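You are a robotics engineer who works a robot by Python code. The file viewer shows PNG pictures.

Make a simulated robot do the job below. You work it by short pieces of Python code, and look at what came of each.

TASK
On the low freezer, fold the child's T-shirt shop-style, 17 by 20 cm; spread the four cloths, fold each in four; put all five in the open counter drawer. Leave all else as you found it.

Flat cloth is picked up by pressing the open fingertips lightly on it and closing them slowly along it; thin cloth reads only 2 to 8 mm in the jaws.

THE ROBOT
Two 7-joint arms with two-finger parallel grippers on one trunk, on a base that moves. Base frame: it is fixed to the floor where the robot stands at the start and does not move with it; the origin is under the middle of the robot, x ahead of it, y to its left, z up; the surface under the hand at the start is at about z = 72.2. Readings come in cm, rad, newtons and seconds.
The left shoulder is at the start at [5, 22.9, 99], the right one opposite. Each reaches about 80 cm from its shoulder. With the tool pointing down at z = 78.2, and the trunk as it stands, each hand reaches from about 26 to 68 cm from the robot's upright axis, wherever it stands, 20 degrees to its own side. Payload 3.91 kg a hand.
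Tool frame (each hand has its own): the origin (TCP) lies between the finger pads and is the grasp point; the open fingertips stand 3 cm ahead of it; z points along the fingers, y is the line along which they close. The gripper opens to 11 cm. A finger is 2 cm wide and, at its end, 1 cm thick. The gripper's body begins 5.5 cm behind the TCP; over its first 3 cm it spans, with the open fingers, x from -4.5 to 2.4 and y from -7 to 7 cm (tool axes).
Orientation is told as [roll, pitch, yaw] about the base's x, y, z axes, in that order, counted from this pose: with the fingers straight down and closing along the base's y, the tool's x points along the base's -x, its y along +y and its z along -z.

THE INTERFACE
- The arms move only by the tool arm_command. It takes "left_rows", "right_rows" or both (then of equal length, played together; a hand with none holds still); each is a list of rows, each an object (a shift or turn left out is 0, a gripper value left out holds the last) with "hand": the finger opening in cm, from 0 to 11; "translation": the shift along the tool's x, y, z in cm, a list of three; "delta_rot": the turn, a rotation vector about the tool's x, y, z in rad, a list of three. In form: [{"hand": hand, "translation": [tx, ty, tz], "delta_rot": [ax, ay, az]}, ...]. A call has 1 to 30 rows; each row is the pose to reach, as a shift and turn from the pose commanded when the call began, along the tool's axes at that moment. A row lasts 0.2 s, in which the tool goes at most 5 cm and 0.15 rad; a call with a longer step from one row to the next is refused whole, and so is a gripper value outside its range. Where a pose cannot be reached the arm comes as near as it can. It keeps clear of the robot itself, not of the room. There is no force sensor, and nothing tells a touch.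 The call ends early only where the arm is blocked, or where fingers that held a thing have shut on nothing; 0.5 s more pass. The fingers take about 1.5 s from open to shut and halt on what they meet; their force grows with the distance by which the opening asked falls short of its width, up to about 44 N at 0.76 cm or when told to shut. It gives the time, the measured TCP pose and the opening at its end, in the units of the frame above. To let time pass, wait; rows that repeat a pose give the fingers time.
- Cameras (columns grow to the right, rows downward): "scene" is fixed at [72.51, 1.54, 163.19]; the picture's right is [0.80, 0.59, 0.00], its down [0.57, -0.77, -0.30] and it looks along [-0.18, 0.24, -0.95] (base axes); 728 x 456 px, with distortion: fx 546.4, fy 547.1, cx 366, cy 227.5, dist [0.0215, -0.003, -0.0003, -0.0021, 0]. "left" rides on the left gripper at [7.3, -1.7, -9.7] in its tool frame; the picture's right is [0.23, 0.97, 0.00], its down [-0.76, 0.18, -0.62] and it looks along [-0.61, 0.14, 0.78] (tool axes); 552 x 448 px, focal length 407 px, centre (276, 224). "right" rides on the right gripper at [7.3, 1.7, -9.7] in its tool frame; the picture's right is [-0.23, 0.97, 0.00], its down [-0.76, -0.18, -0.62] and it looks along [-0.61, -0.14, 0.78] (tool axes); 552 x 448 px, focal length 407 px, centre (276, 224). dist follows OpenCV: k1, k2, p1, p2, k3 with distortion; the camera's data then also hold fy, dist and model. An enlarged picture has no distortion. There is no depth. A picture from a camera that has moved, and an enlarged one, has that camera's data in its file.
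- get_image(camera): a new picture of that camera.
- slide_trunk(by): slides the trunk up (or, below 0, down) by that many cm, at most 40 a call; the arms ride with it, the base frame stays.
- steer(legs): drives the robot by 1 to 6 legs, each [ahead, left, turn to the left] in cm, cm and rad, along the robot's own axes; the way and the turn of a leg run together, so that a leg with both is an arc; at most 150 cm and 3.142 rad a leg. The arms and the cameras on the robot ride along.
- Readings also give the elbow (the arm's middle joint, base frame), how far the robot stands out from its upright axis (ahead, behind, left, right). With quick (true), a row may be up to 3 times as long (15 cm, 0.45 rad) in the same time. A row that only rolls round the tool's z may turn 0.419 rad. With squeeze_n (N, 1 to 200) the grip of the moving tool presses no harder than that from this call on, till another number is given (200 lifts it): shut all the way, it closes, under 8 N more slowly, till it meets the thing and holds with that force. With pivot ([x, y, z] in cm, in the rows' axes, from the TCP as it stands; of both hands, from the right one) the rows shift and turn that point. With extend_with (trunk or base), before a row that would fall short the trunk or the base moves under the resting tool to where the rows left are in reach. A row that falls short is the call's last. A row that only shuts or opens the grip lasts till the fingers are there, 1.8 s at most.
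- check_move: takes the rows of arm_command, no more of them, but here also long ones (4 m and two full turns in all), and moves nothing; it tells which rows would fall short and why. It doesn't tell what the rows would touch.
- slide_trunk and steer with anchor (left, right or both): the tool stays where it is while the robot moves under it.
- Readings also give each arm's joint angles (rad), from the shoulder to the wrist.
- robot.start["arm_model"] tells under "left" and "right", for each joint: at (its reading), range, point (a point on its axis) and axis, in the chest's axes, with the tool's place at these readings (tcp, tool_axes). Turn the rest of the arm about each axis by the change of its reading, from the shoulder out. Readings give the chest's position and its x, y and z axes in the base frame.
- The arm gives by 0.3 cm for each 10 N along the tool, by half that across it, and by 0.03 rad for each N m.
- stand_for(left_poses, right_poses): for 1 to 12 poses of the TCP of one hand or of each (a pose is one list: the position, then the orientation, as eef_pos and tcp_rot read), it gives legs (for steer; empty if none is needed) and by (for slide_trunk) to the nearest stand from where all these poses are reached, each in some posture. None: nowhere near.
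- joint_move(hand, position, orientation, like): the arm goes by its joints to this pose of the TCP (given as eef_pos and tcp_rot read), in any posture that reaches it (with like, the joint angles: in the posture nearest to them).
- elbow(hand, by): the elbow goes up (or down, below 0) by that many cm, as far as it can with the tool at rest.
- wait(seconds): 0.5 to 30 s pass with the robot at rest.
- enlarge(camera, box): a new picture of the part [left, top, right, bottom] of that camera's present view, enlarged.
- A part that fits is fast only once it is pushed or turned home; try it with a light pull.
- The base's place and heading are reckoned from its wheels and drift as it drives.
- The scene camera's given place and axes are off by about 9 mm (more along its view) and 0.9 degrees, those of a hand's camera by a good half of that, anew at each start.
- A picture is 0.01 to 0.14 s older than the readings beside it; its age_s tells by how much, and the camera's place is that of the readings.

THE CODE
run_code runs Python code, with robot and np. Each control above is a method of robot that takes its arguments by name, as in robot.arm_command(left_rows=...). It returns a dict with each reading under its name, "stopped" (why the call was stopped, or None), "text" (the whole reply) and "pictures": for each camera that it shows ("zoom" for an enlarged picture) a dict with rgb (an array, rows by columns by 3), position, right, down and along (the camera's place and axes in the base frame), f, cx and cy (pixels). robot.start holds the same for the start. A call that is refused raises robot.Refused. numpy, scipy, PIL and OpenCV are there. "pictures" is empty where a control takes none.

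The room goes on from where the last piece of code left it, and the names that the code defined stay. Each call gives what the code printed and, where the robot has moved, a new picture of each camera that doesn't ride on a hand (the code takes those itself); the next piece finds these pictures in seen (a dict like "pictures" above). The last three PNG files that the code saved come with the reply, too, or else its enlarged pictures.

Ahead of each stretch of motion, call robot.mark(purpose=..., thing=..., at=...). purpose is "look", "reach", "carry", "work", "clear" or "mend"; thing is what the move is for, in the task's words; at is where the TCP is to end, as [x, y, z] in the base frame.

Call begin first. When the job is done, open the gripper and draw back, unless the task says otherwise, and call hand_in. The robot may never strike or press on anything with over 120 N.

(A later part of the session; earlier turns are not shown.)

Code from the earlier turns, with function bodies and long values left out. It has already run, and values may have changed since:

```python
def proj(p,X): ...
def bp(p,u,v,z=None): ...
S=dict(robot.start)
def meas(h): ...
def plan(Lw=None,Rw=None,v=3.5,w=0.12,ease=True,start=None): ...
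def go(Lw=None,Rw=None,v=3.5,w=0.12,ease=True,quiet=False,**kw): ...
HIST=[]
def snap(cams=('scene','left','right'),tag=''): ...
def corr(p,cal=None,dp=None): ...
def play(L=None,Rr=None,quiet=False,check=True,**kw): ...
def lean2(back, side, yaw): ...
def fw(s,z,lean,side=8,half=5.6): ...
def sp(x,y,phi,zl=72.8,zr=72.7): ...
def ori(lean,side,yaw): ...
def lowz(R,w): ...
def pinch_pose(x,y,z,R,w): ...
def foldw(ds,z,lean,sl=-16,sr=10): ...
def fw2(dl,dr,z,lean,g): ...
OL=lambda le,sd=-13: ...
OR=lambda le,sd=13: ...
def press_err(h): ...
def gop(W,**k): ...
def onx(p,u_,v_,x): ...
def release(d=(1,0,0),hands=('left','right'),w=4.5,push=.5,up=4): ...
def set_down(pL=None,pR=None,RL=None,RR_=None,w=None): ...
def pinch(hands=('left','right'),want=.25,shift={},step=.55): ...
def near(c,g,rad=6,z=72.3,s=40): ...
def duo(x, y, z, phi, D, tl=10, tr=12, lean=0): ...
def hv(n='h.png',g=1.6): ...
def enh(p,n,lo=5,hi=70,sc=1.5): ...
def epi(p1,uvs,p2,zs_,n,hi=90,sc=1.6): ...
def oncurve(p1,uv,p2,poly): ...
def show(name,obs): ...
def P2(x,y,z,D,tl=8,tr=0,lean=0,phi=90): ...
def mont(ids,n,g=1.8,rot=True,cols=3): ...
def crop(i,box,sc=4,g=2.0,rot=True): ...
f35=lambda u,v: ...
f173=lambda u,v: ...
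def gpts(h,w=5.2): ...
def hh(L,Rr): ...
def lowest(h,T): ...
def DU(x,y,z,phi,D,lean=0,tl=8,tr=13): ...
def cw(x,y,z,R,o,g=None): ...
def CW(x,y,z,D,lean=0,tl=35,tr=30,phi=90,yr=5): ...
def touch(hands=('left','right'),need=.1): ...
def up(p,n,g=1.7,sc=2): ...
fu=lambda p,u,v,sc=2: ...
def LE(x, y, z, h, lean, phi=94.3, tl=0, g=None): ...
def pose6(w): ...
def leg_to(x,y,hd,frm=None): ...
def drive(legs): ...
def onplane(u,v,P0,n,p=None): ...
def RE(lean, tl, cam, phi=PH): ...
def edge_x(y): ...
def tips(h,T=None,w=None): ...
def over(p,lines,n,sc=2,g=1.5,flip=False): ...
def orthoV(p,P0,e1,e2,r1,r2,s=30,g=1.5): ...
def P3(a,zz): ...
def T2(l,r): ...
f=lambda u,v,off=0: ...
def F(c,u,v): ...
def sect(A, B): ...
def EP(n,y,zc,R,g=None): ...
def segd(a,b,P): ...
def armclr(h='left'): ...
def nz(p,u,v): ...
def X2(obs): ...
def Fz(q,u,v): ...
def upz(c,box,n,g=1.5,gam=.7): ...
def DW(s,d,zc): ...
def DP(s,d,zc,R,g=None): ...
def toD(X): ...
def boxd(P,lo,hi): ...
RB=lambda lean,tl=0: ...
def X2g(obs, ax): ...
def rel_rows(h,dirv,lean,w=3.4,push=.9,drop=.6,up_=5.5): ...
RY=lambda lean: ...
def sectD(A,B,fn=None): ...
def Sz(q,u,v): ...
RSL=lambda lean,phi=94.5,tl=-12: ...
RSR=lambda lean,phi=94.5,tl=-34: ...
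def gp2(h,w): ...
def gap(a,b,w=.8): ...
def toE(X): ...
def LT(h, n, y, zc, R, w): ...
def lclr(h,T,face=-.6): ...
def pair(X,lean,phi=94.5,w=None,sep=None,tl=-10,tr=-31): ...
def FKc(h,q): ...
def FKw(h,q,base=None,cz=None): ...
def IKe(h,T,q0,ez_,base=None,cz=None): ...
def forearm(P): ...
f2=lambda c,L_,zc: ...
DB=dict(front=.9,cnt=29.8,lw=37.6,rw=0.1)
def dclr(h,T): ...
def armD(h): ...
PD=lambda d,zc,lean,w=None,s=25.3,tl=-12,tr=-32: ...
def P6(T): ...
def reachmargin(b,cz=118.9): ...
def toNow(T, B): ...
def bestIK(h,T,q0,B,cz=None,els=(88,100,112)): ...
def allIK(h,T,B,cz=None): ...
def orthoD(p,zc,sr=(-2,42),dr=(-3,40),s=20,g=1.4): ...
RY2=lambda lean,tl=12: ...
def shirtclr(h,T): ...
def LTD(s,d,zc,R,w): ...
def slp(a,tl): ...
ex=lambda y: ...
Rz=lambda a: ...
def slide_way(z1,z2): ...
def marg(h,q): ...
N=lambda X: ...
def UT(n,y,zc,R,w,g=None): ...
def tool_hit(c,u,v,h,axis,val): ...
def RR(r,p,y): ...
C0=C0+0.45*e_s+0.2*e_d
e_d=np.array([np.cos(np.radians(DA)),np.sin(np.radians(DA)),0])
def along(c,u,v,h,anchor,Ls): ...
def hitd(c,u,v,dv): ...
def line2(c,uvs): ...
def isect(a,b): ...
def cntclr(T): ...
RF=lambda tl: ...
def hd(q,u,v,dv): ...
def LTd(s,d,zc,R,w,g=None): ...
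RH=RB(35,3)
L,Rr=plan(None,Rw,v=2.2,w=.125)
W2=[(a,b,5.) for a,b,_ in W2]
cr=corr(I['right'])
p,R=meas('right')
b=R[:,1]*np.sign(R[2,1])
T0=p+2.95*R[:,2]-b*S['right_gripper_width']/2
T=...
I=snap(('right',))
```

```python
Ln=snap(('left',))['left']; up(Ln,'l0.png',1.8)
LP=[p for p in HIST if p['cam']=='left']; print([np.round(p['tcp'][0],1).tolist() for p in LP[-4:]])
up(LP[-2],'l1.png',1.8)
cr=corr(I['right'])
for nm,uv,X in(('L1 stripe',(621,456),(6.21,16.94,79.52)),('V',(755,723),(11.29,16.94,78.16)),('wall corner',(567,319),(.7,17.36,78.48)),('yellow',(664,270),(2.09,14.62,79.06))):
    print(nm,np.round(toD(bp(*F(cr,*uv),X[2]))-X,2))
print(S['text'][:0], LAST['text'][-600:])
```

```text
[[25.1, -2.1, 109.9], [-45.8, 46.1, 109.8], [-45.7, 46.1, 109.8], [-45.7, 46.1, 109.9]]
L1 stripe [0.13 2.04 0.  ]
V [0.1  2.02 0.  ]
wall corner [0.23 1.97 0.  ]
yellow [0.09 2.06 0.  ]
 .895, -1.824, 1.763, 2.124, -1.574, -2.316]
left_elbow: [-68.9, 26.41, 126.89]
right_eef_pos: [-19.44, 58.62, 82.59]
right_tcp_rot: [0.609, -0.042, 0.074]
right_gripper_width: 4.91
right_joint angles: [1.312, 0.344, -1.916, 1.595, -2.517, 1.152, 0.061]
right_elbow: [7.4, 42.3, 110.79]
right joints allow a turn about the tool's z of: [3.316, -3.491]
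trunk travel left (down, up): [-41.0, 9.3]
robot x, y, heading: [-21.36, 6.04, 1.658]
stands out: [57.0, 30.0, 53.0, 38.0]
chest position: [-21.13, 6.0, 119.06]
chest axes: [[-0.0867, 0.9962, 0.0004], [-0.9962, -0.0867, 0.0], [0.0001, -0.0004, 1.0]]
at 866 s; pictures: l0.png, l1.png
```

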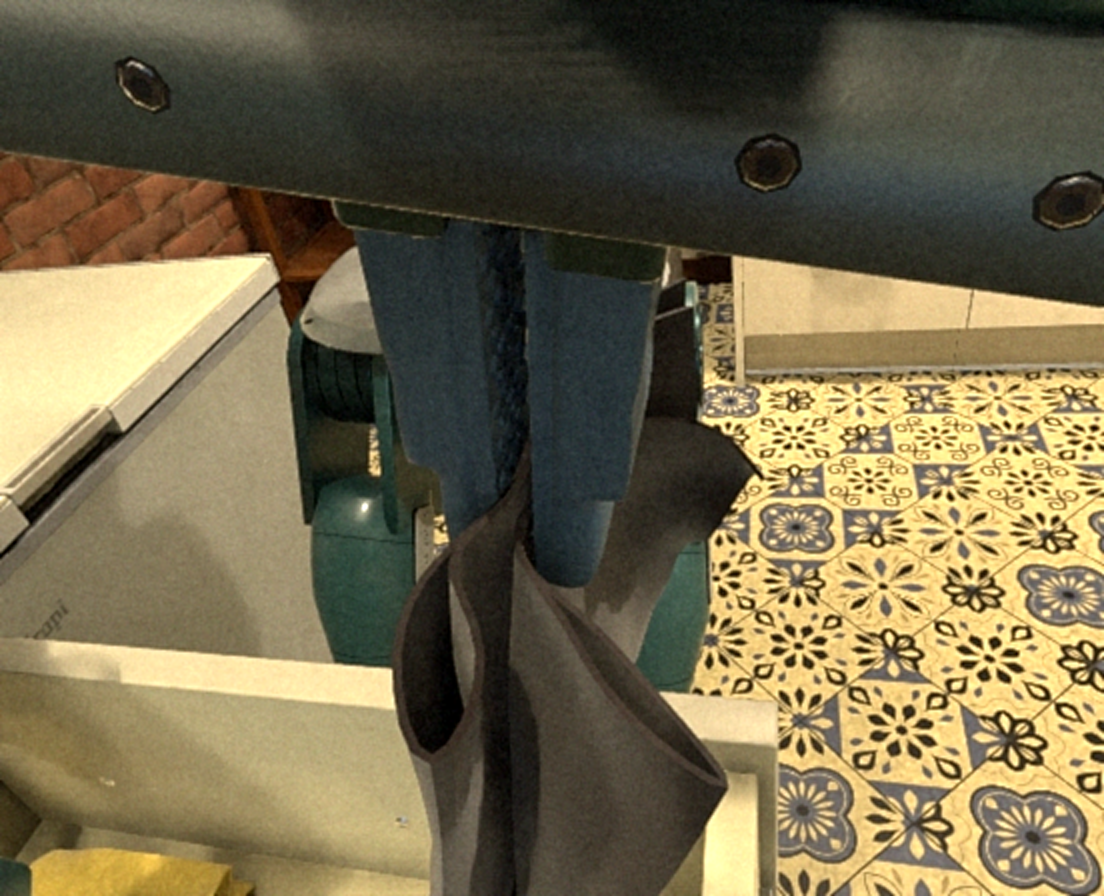

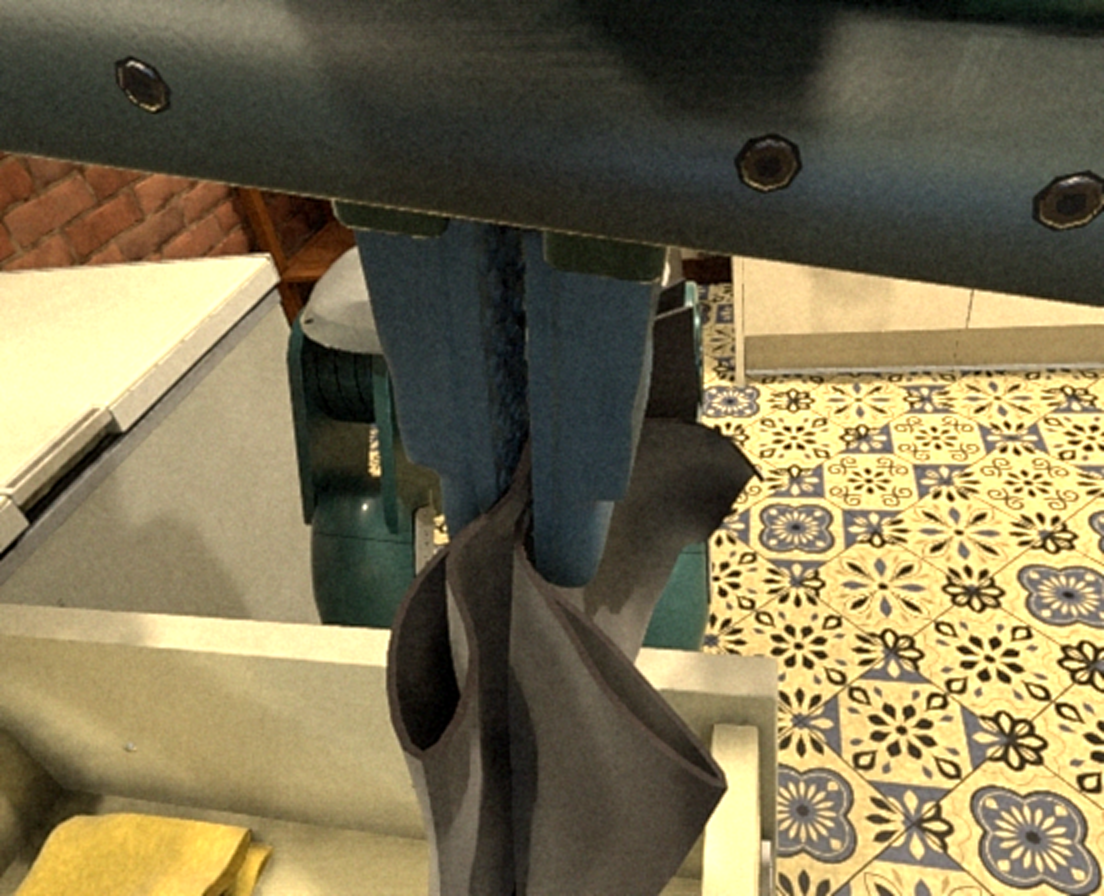

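```python
C0=C0+2.03*e_d; DB['cnt']=27.7; DB['front']=.85; FLZ=77.9; DSH=2.0
def tipT(h='right'):
    p,R=meas(h); b=R[:,1]*np.sign(R[2,1]); return np.round(toD(p+2.95*R[:,2]-b*S[h+'_gripper_width']/2),2)
print(tipT())
RH=RB(28,3)
T=[LTd(8.7,16.25,78.95,RB(34,3),4.9),LTd(9.9,16.05,78.95,RB(32,3),4.9),LTd(11.1,16.05,78.85,RB(29.5,3),4.9),LTd(11.6,16.2,78.68,RH,4.9)]
play(None,T); print(armD('right'),tipT(),press_err('right'))
I=snap(('right',)); up(I['right'],'r0.png',1.4); za=upz('right',(120,40,290,220),'z1.png',1.4,.6); cr=corr(I['right'])
```

```text
[ 8.2  16.52 78.77]
  left pos [-45.67  46.09 109.85] rpy [ 12.3 -11.5 -87.1] w 0.41 err [0.09 0.01 0.  ] aerr 0.001 elb [-68.9, 26.41, 126.89]
  right pos [-22.87  58.4   82.47] rpy [28.  -2.6  4.6] w 4.91 err [-0.03  0.01  0.04] aerr 0.001 elb [4.1, 42.8, 110.7]
  t 866.7 chest [-21.14, 6.04, 119.07] base [-21.36, 6.04, 1.658]
[10.3 13.3 26.  19.9] [11.63 16.21 78.72] 0.038668916759888816
at 867 s; pictures: scene, r0.png, z1.png
```

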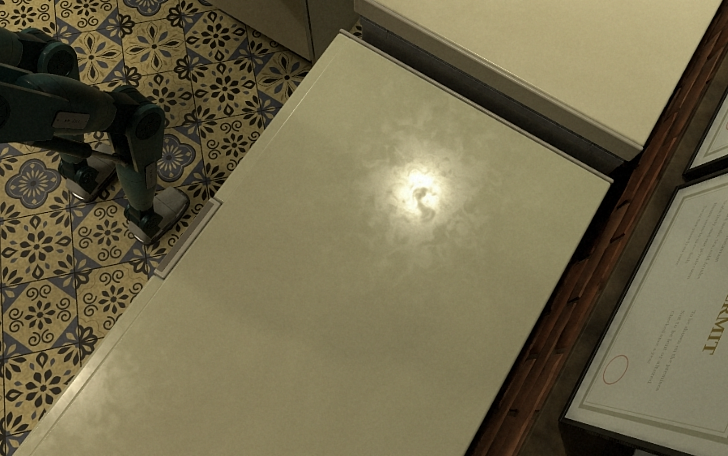

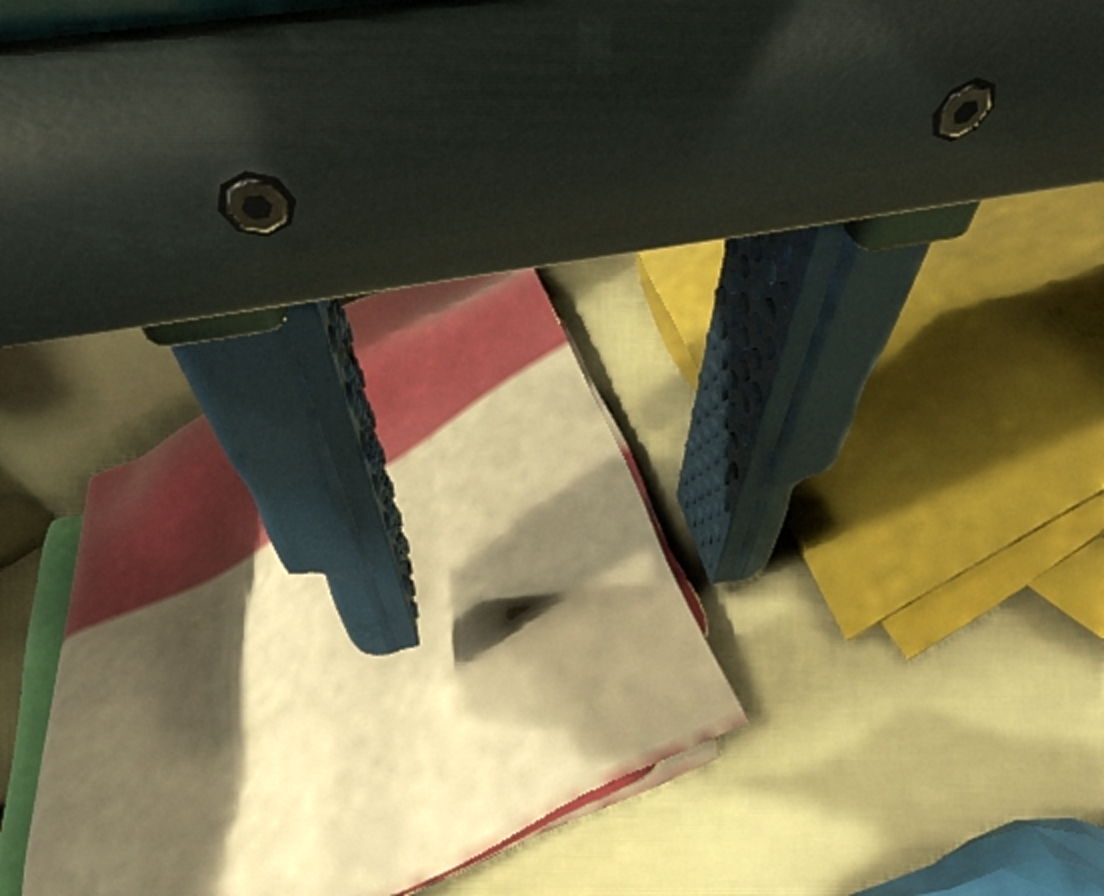

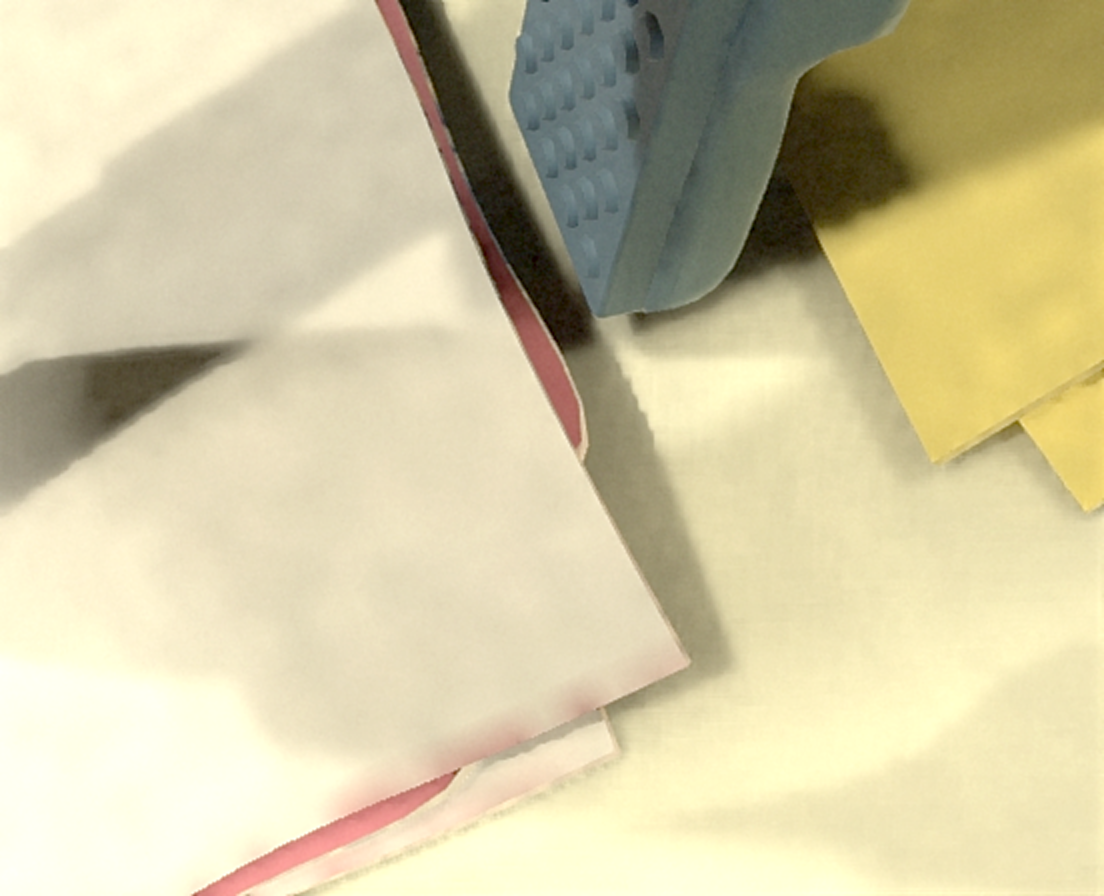

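```python
zb=upz('right',(180,0,370,110),'z2.png',1.2,.75); q=corr(dict(za,cam='right'))
for nm,uv,X in(('L1 corner',(690,661),(14.85,16.55,78.79)),('valley',(586,435),(13.17,16.7,78.56))):
    print(nm,np.round(toD(bp(*Fz(q,*uv),X[2]))-X,2))
print('L1 stripe',np.round(toD(bp(*F(cr,568,344),79.52)),2),'L4 corner',np.round(toD(bp(*Fz(q,620,750),78.1)),2),'L2 curl',np.round(toD(bp(*Fz(q,460,772),78.5)),2))
print('edge',[np.round(toD(bp(*Fz(q,u,v),79.2)),2).tolist() for u,v in((455,150),(490,225),(530,300))])
```

```text
L1 corner [ 0.11 -0.06  0.  ]
valley [ 0.06 -0.1   0.  ]
L1 stripe [ 6.44 16.88 79.52] L4 corner [15.06 17.24 78.1 ] L2 curl [14.92 18.19 78.5 ]
edge [[11.13, 16.59, 79.2], [11.82, 16.56, 79.2], [12.48, 16.49, 79.2]]
at 867 s; pictures: z2.png
```

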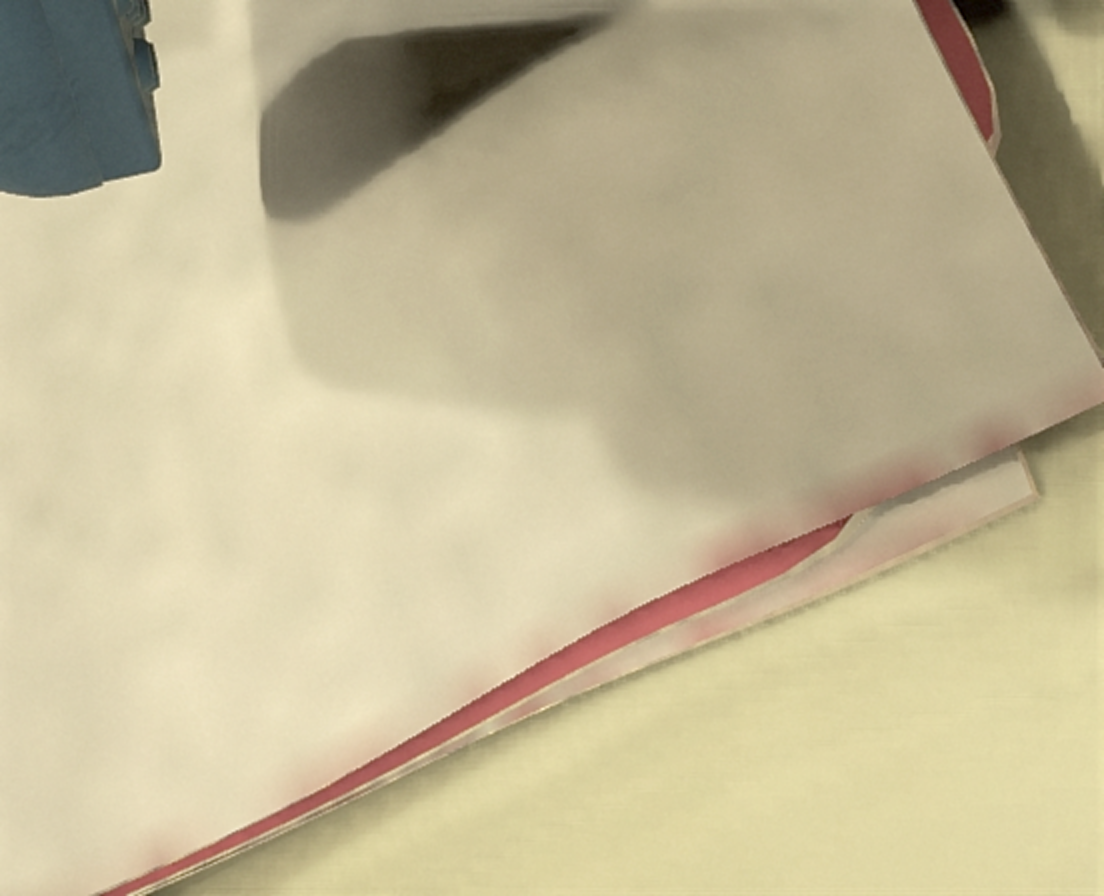

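```python
T=[LTd(s,d,zc,RB(l,3),4.9) for s,d,zc,l in((11.5,16.5,78.62,28),(11.45,16.9,78.62,28),(11.45,17.2,78.72,28.5),(11.45,17.45,79.1,30),(11.45,17.7,79.6,32),(11.45,17.9,80.0,34))]
play(None,T); print(tipT(),press_err('right'))
I=snap(('right',)); up(I['right'],'r0.png',1.4); za=upz('right',(120,40,290,220),'z1.png',1.4,.6); cr=corr(I['right'])
```

```text
left pos [-45.67  46.09 109.85] rpy [ 12.4 -11.5 -87.1] w 0.41 err [0.09 0.01 0.  ] aerr 0.001 elb [-68.9, 26.41, 126.89]
  right pos [-22.85  59.7   83.89] rpy [34.1 -2.4  4.4] w 4.91 err [-0.02 -0.    0.08] aerr 0.003 elb [4.42, 42.89, 111.08]
  t 868.6 chest [-21.13, 6.03, 119.07] base [-21.36, 6.04, 1.658]
[11.48 17.9  80.07] 0.07766824064130162
at 869 s; pictures: scene, r0.png, z1.png
```

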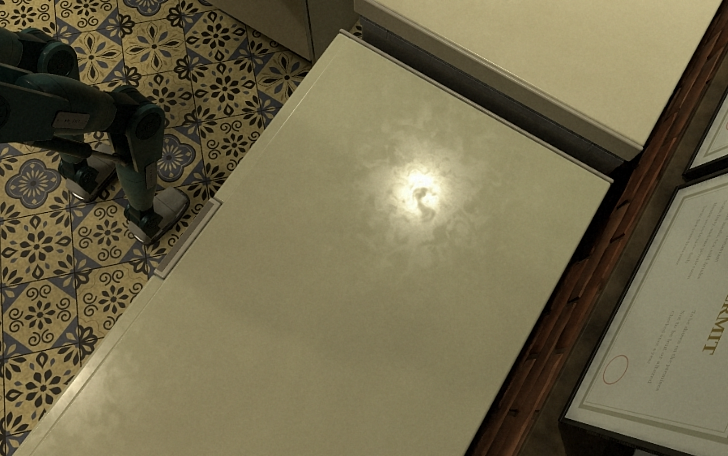

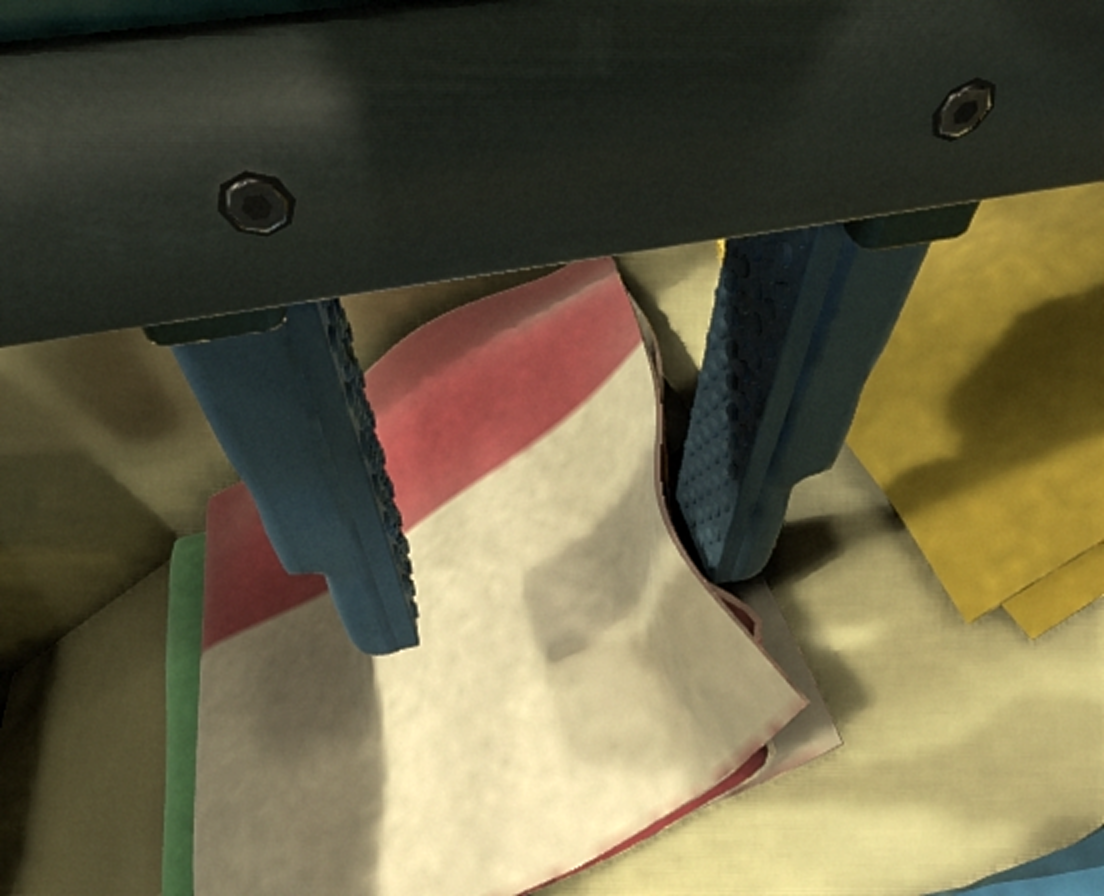

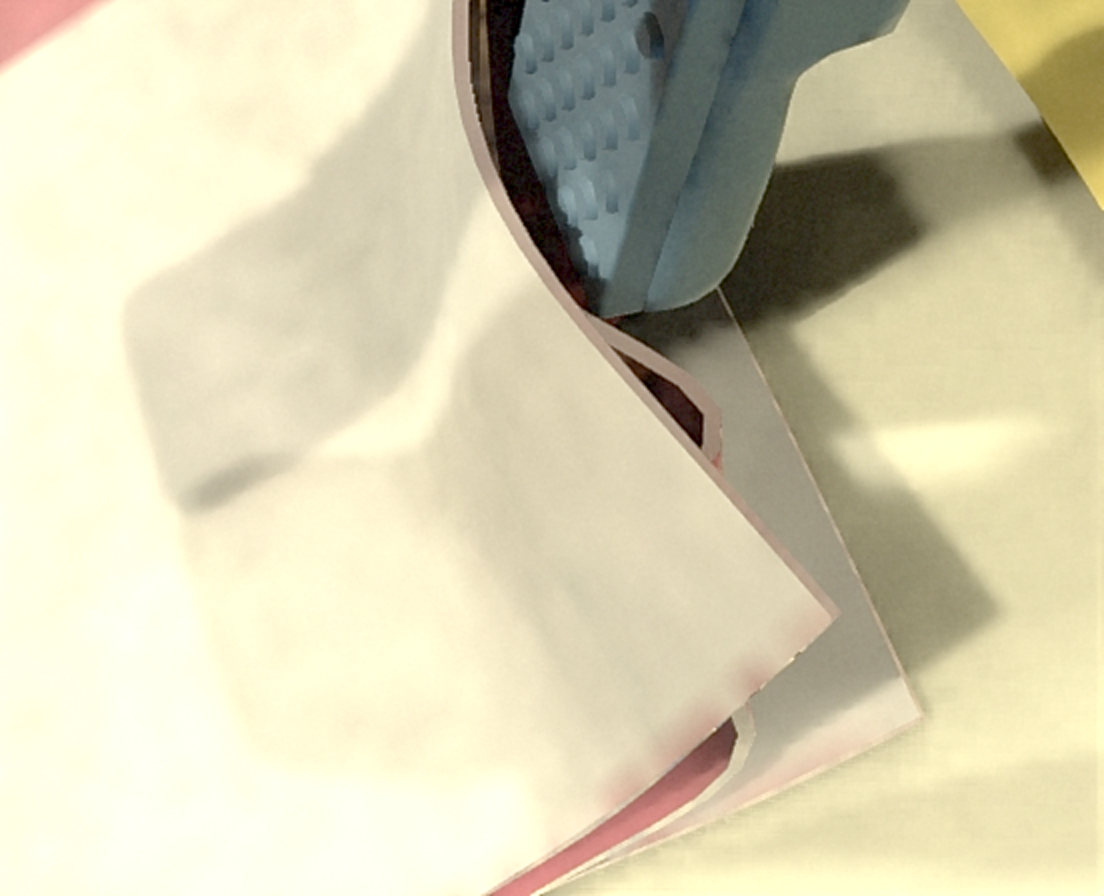

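```python
RH=RB(35,3)
T=[LTd(11.45,17.95,80.0,RH,max(w,.4),w) for w in(4.0,3.1,2.3,1.6,1.0,0,0)]
play(None,T); 
I=snap(('right',)); up(I['right'],'r0.png',1.4)
```

```text
left pos [-45.67  46.09 109.85] rpy [ 12.3 -11.5 -87.1] w 0.41 err [0.09 0.01 0.  ] aerr 0.001 elb [-68.9, 26.41, 126.89]
  right pos [-22.61  57.94  82.54] rpy [35.1 -2.3  4.4] w 0.23 err [0.02 0.09 0.01] aerr 0.003 elb [4.81, 42.61, 110.1]
  t 870.6 chest [-21.13, 6.03, 119.07] base [-21.36, 6.04, 1.658]
at 871 s; pictures: scene, r0.png
```

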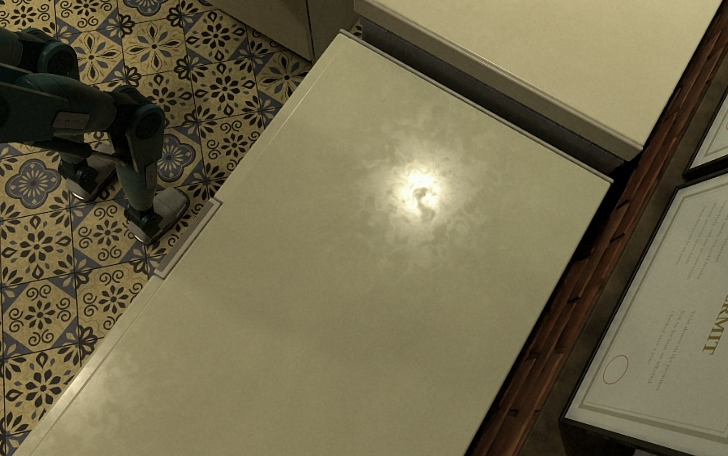

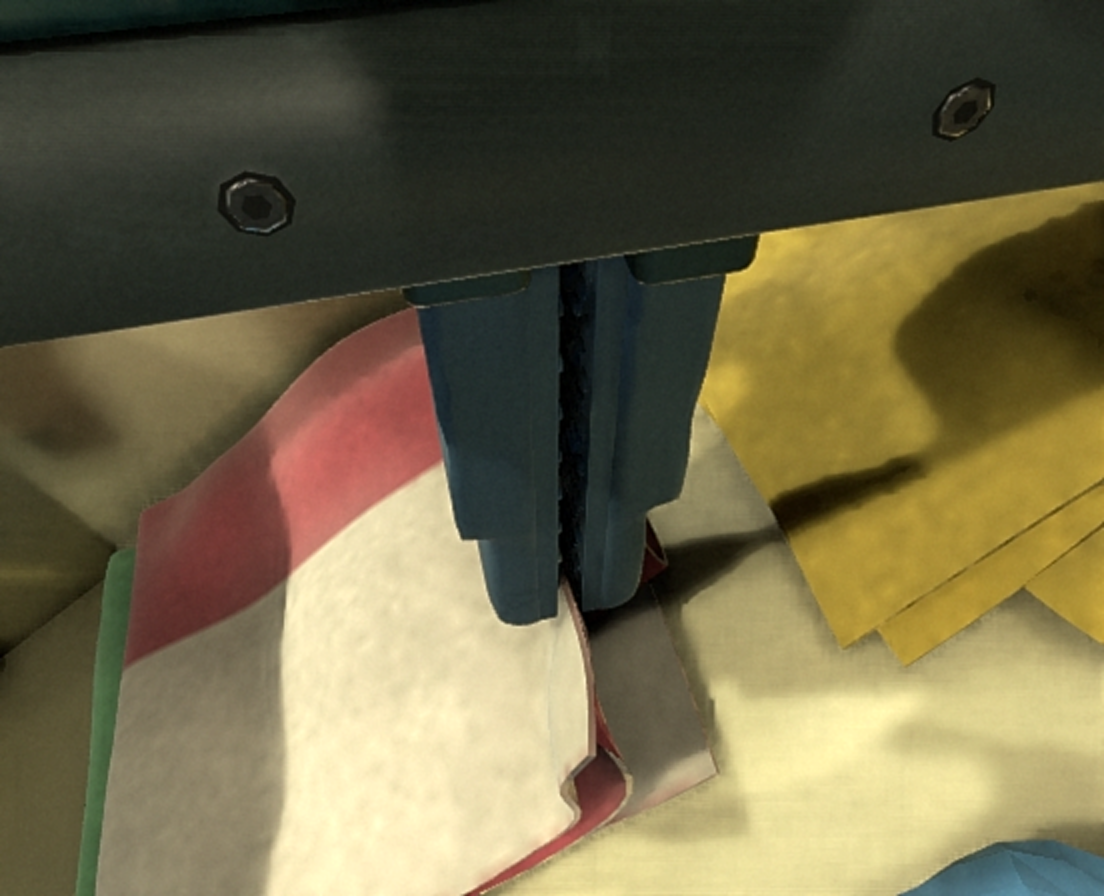

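```python
Rw=[LTd(11.45,18.4,82,RH,.4),LTd(11.4,19.5,84.2,RB(33,1),.4),LTd(11.3,21.2,86.0,RB(30,-2),.4)]
go(None,Rw,v=1.5)
I=snap(('right',)); up(I['right'],'r0.png',1.4); za=upz('right',(100,0,330,220),'z1.png',1.4,.6); cr=corr(I['right'])
```

```text
left pos [-45.68  46.09 109.84] rpy [ 12.4 -11.5 -87.1] w 0.41 err [ 0.08  0.01 -0.01] aerr 0.001 elb [-68.9, 26.41, 126.89]
  right pos [-22.62  61.43  88.63] rpy [30.2  1.7  7.1] w 0.23 err [-0.03  0.08 -0.02] aerr 0.004 elb [6.49, 43.21, 113.7]
  t 872.1 chest [-21.14, 6.03, 119.07] base [-21.36, 6.04, 1.658]
at 872 s; pictures: scene, r0.png, z1.png
```

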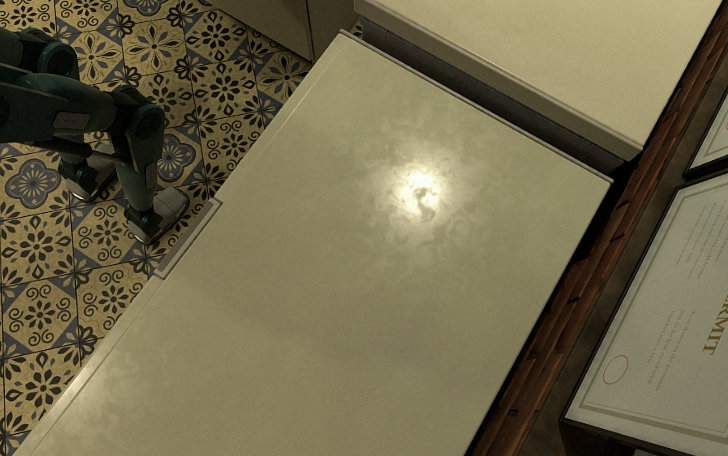

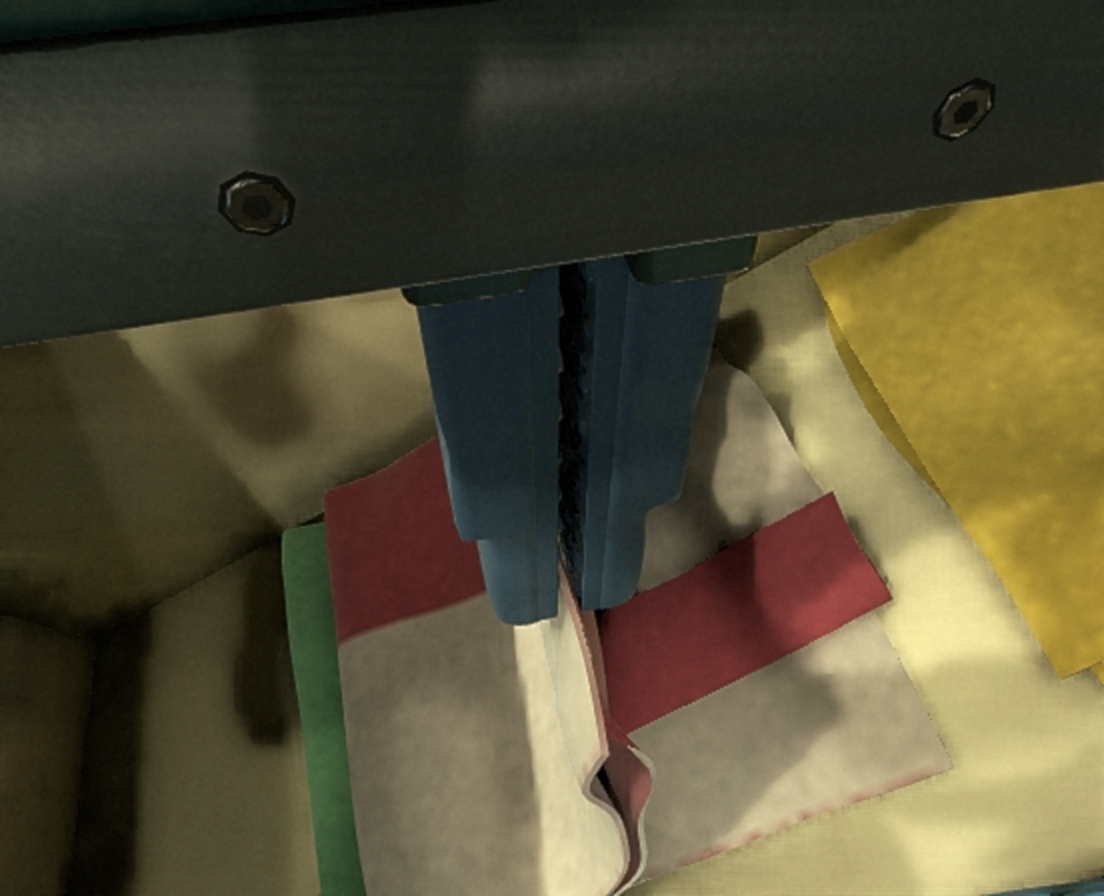

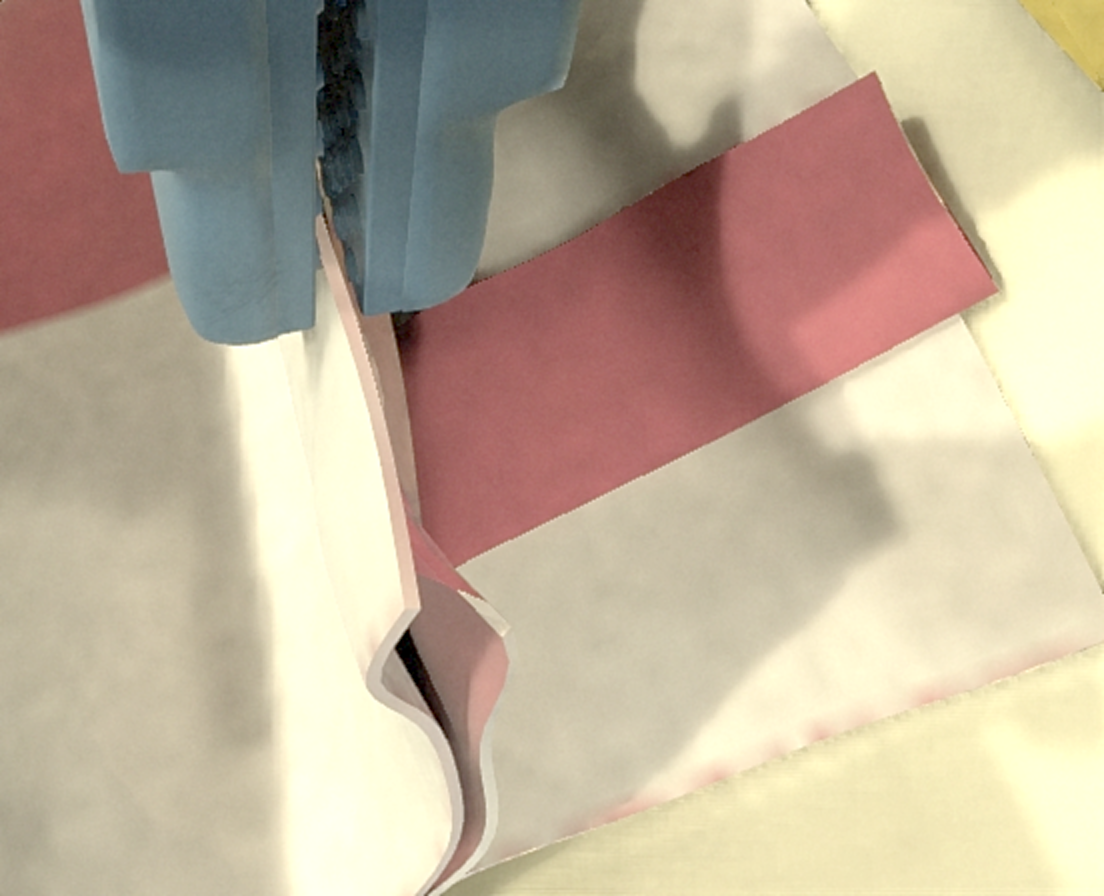

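```python
cH=cr; print(np.round(toD(cr['position']),1))
for zc in(78.3,78.8,79.2): print(zc,'leaf edge',f2(cr,[(833,493),(730,545),(640,592)],zc),'crease',f2(cr,[(891,598),(760,663),(628,733)],zc))
print('L4',f2(cr,[(951,768),(680,866)],78.1),'L3 front',f2(cr,[(820,497),(750,375),(720,360)],78.4))
print('spine',f2(cr,[(326,493),(339,643),(365,893)],80),'green',f2(cr,[(283,533),(322,893)],79))
z0=upz('right',(90,110,240,280),'z2.png',1.5,.6)
```

```text
[17.9 16.6 97.9]
78.3 leaf edge [[8.51, 16.89], [8.62, 19.79], [8.76, 22.52]] crease [[11.51, 16.84], [11.74, 20.22], [12.09, 23.97]]
78.8 leaf edge [[8.75, 16.89], [8.85, 19.71], [8.99, 22.37]] crease [[11.67, 16.84], [11.89, 20.13], [12.24, 23.78]]
79.2 leaf edge [[8.94, 16.88], [9.04, 19.65], [9.18, 22.25]] crease [[11.8, 16.83], [12.02, 20.06], [12.36, 23.63]]
L4 [[15.18, 17.37], [15.24, 23.72]] L3 front [[8.51, 17.22], [4.18, 17.39], [3.2, 17.96]]
spine [[1.52, 31.36], [7.0, 31.34], [13.78, 31.17]] green [[1.25, 34.24], [13.15, 33.41]]
at 872 s; pictures: z2.png
```

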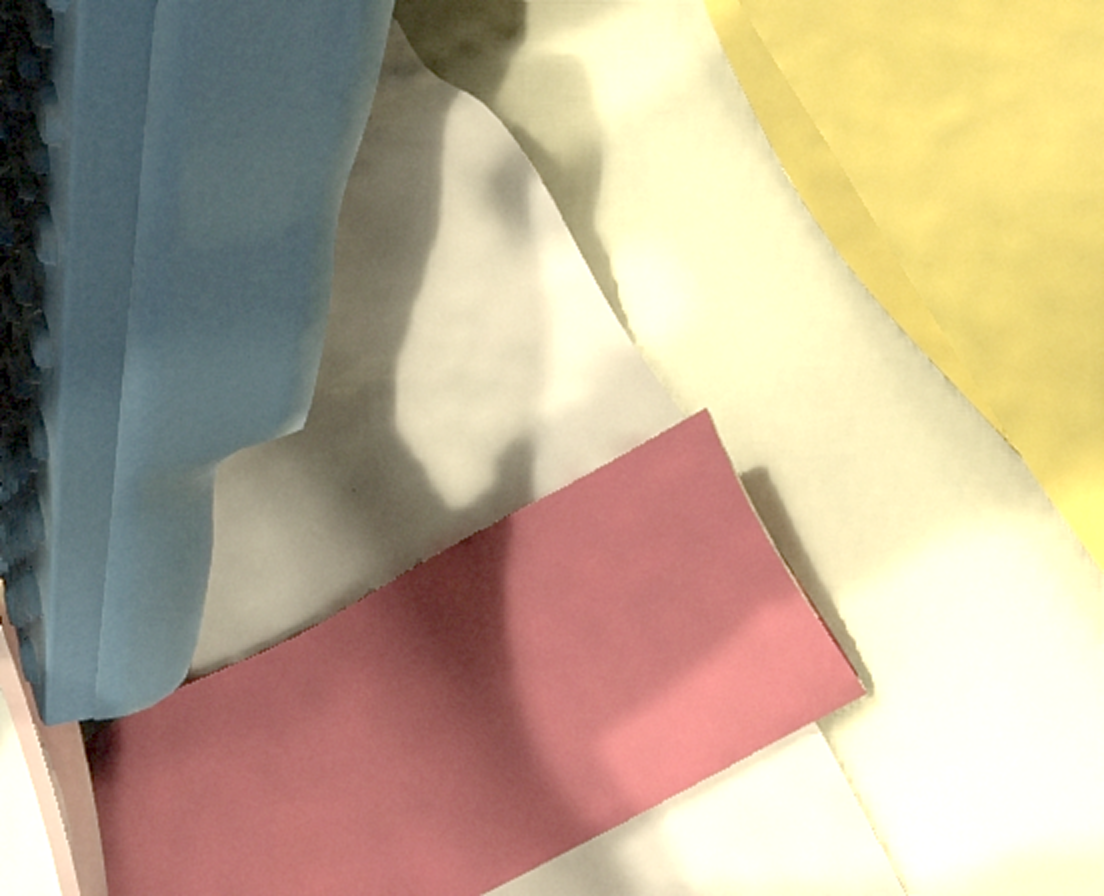

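```python
RH=RB(33,3)
Rw=[LTd(9.0,20.6,83.2,RB(32,1),.3),LTd(7.4,20.0,80.6,RH,.3),LTd(7.15,19.8,79.25,RH,.3)]
L,Rr=plan(None,Rw,v=1.6); print(dclr('right',Rr).min(0)); play(None,Rr); print(tipT(),armD('right'),press_err('right'))
I=snap(('right',)); up(I['right'],'r0.png',1.5); za=upz('right',(100,0,330,220),'z1.png',1.5,.6); cr=corr(I['right'])
```

```text
[ 4.5  2.9 17.9  4.6  0.5]
  left pos [-45.68  46.07 109.85] rpy [ 12.4 -11.5 -87.1] w 0.41 err [ 0.08 -0.01  0.  ] aerr 0.001 elb [-68.9, 26.41, 126.89]
  right pos [-18.59  60.22  81.94] rpy [33.1 -2.2  4.5] w 0.23 err [-0.03  0.03  0.14] aerr 0.007 elb [7.8, 42.2, 110.6]
  t 874.2 chest [-21.14, 6.02, 119.01] base [-21.36, 6.04, 1.658]
[ 7.2  19.87 79.41] [ 9.3 10.4 30.  19.8] 0.13761660746267523
at 874 s; pictures: scene, r0.png, z1.png
```

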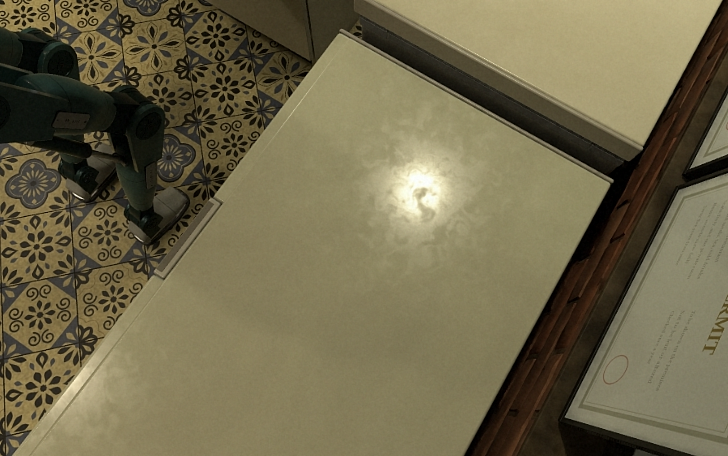

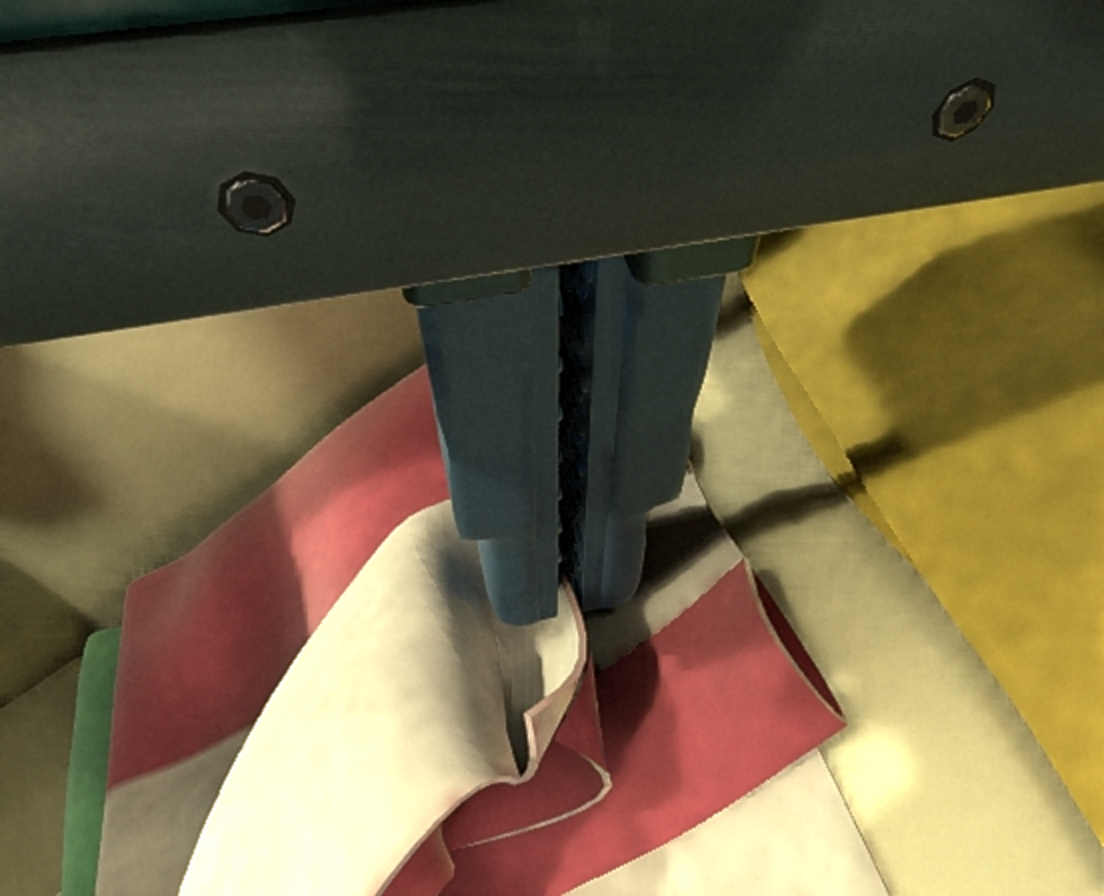

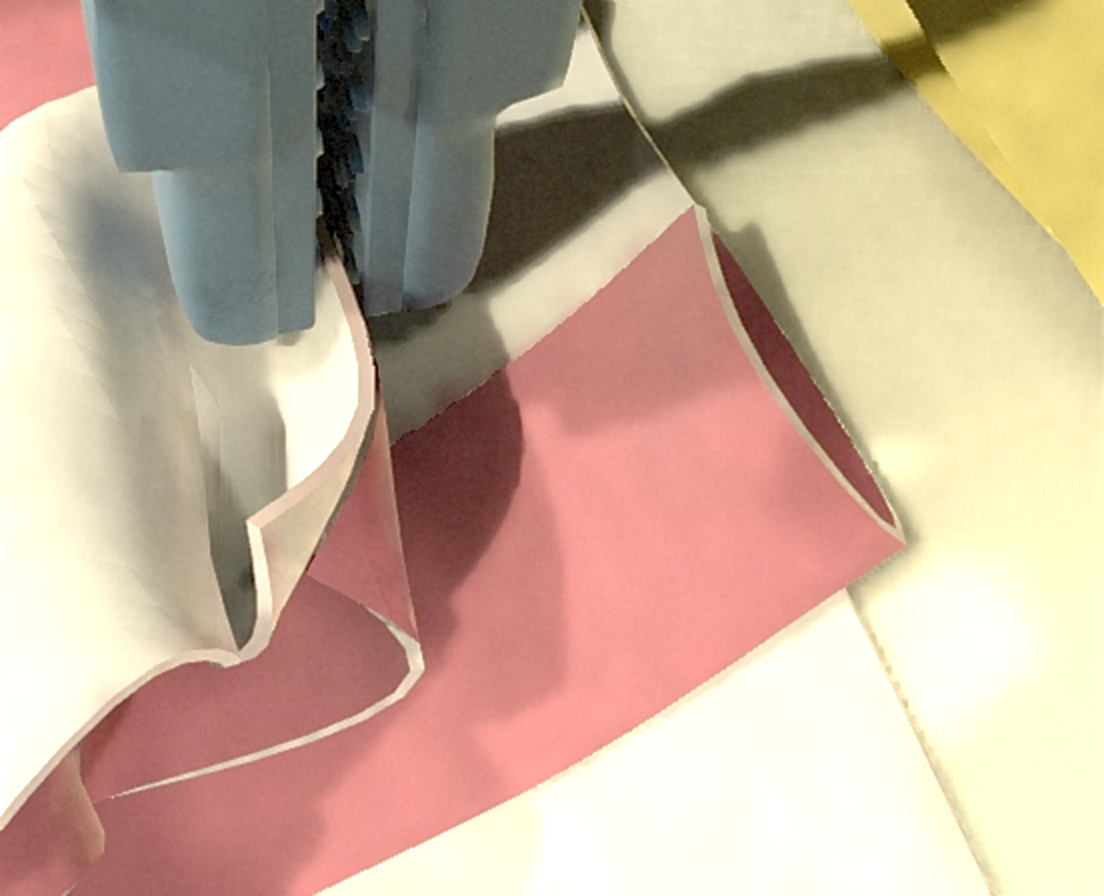

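```python
play(None,[LTd(7.2,19.6,79.5,RH,.3),LTd(7.25,19.1,79.4,RH,.3),LTd(7.3,18.9,79.15,RH,.3)]); print(tipT(),press_err('right'),armD('right'))
I=snap(('right',)); up(I['right'],'r0.png',1.5); za=upz('right',(170,70,300,190),'z1.png',1.7,.6); cr=corr(I['right'])
```

```text
left pos [-45.67  46.08 109.86] rpy [ 12.4 -11.5 -87.1] w 0.41 err [0.09 0.   0.01] aerr 0.001 elb [-68.9, 26.41, 126.89]
  right pos [-18.57  59.37  81.85] rpy [33.2 -2.3  4.3] w 0.23 err [0.04 0.09 0.15] aerr 0.005 elb [7.91, 42.11, 110.5]
  t 875.3 chest [-21.13, 6.02, 119.01] base [-21.36, 6.04, 1.658]
[ 7.26 19.02 79.32] 0.14761660746265193 [ 8.6 10.3 29.8 20.6]
at 875 s; pictures: scene, r0.png, z1.png
```

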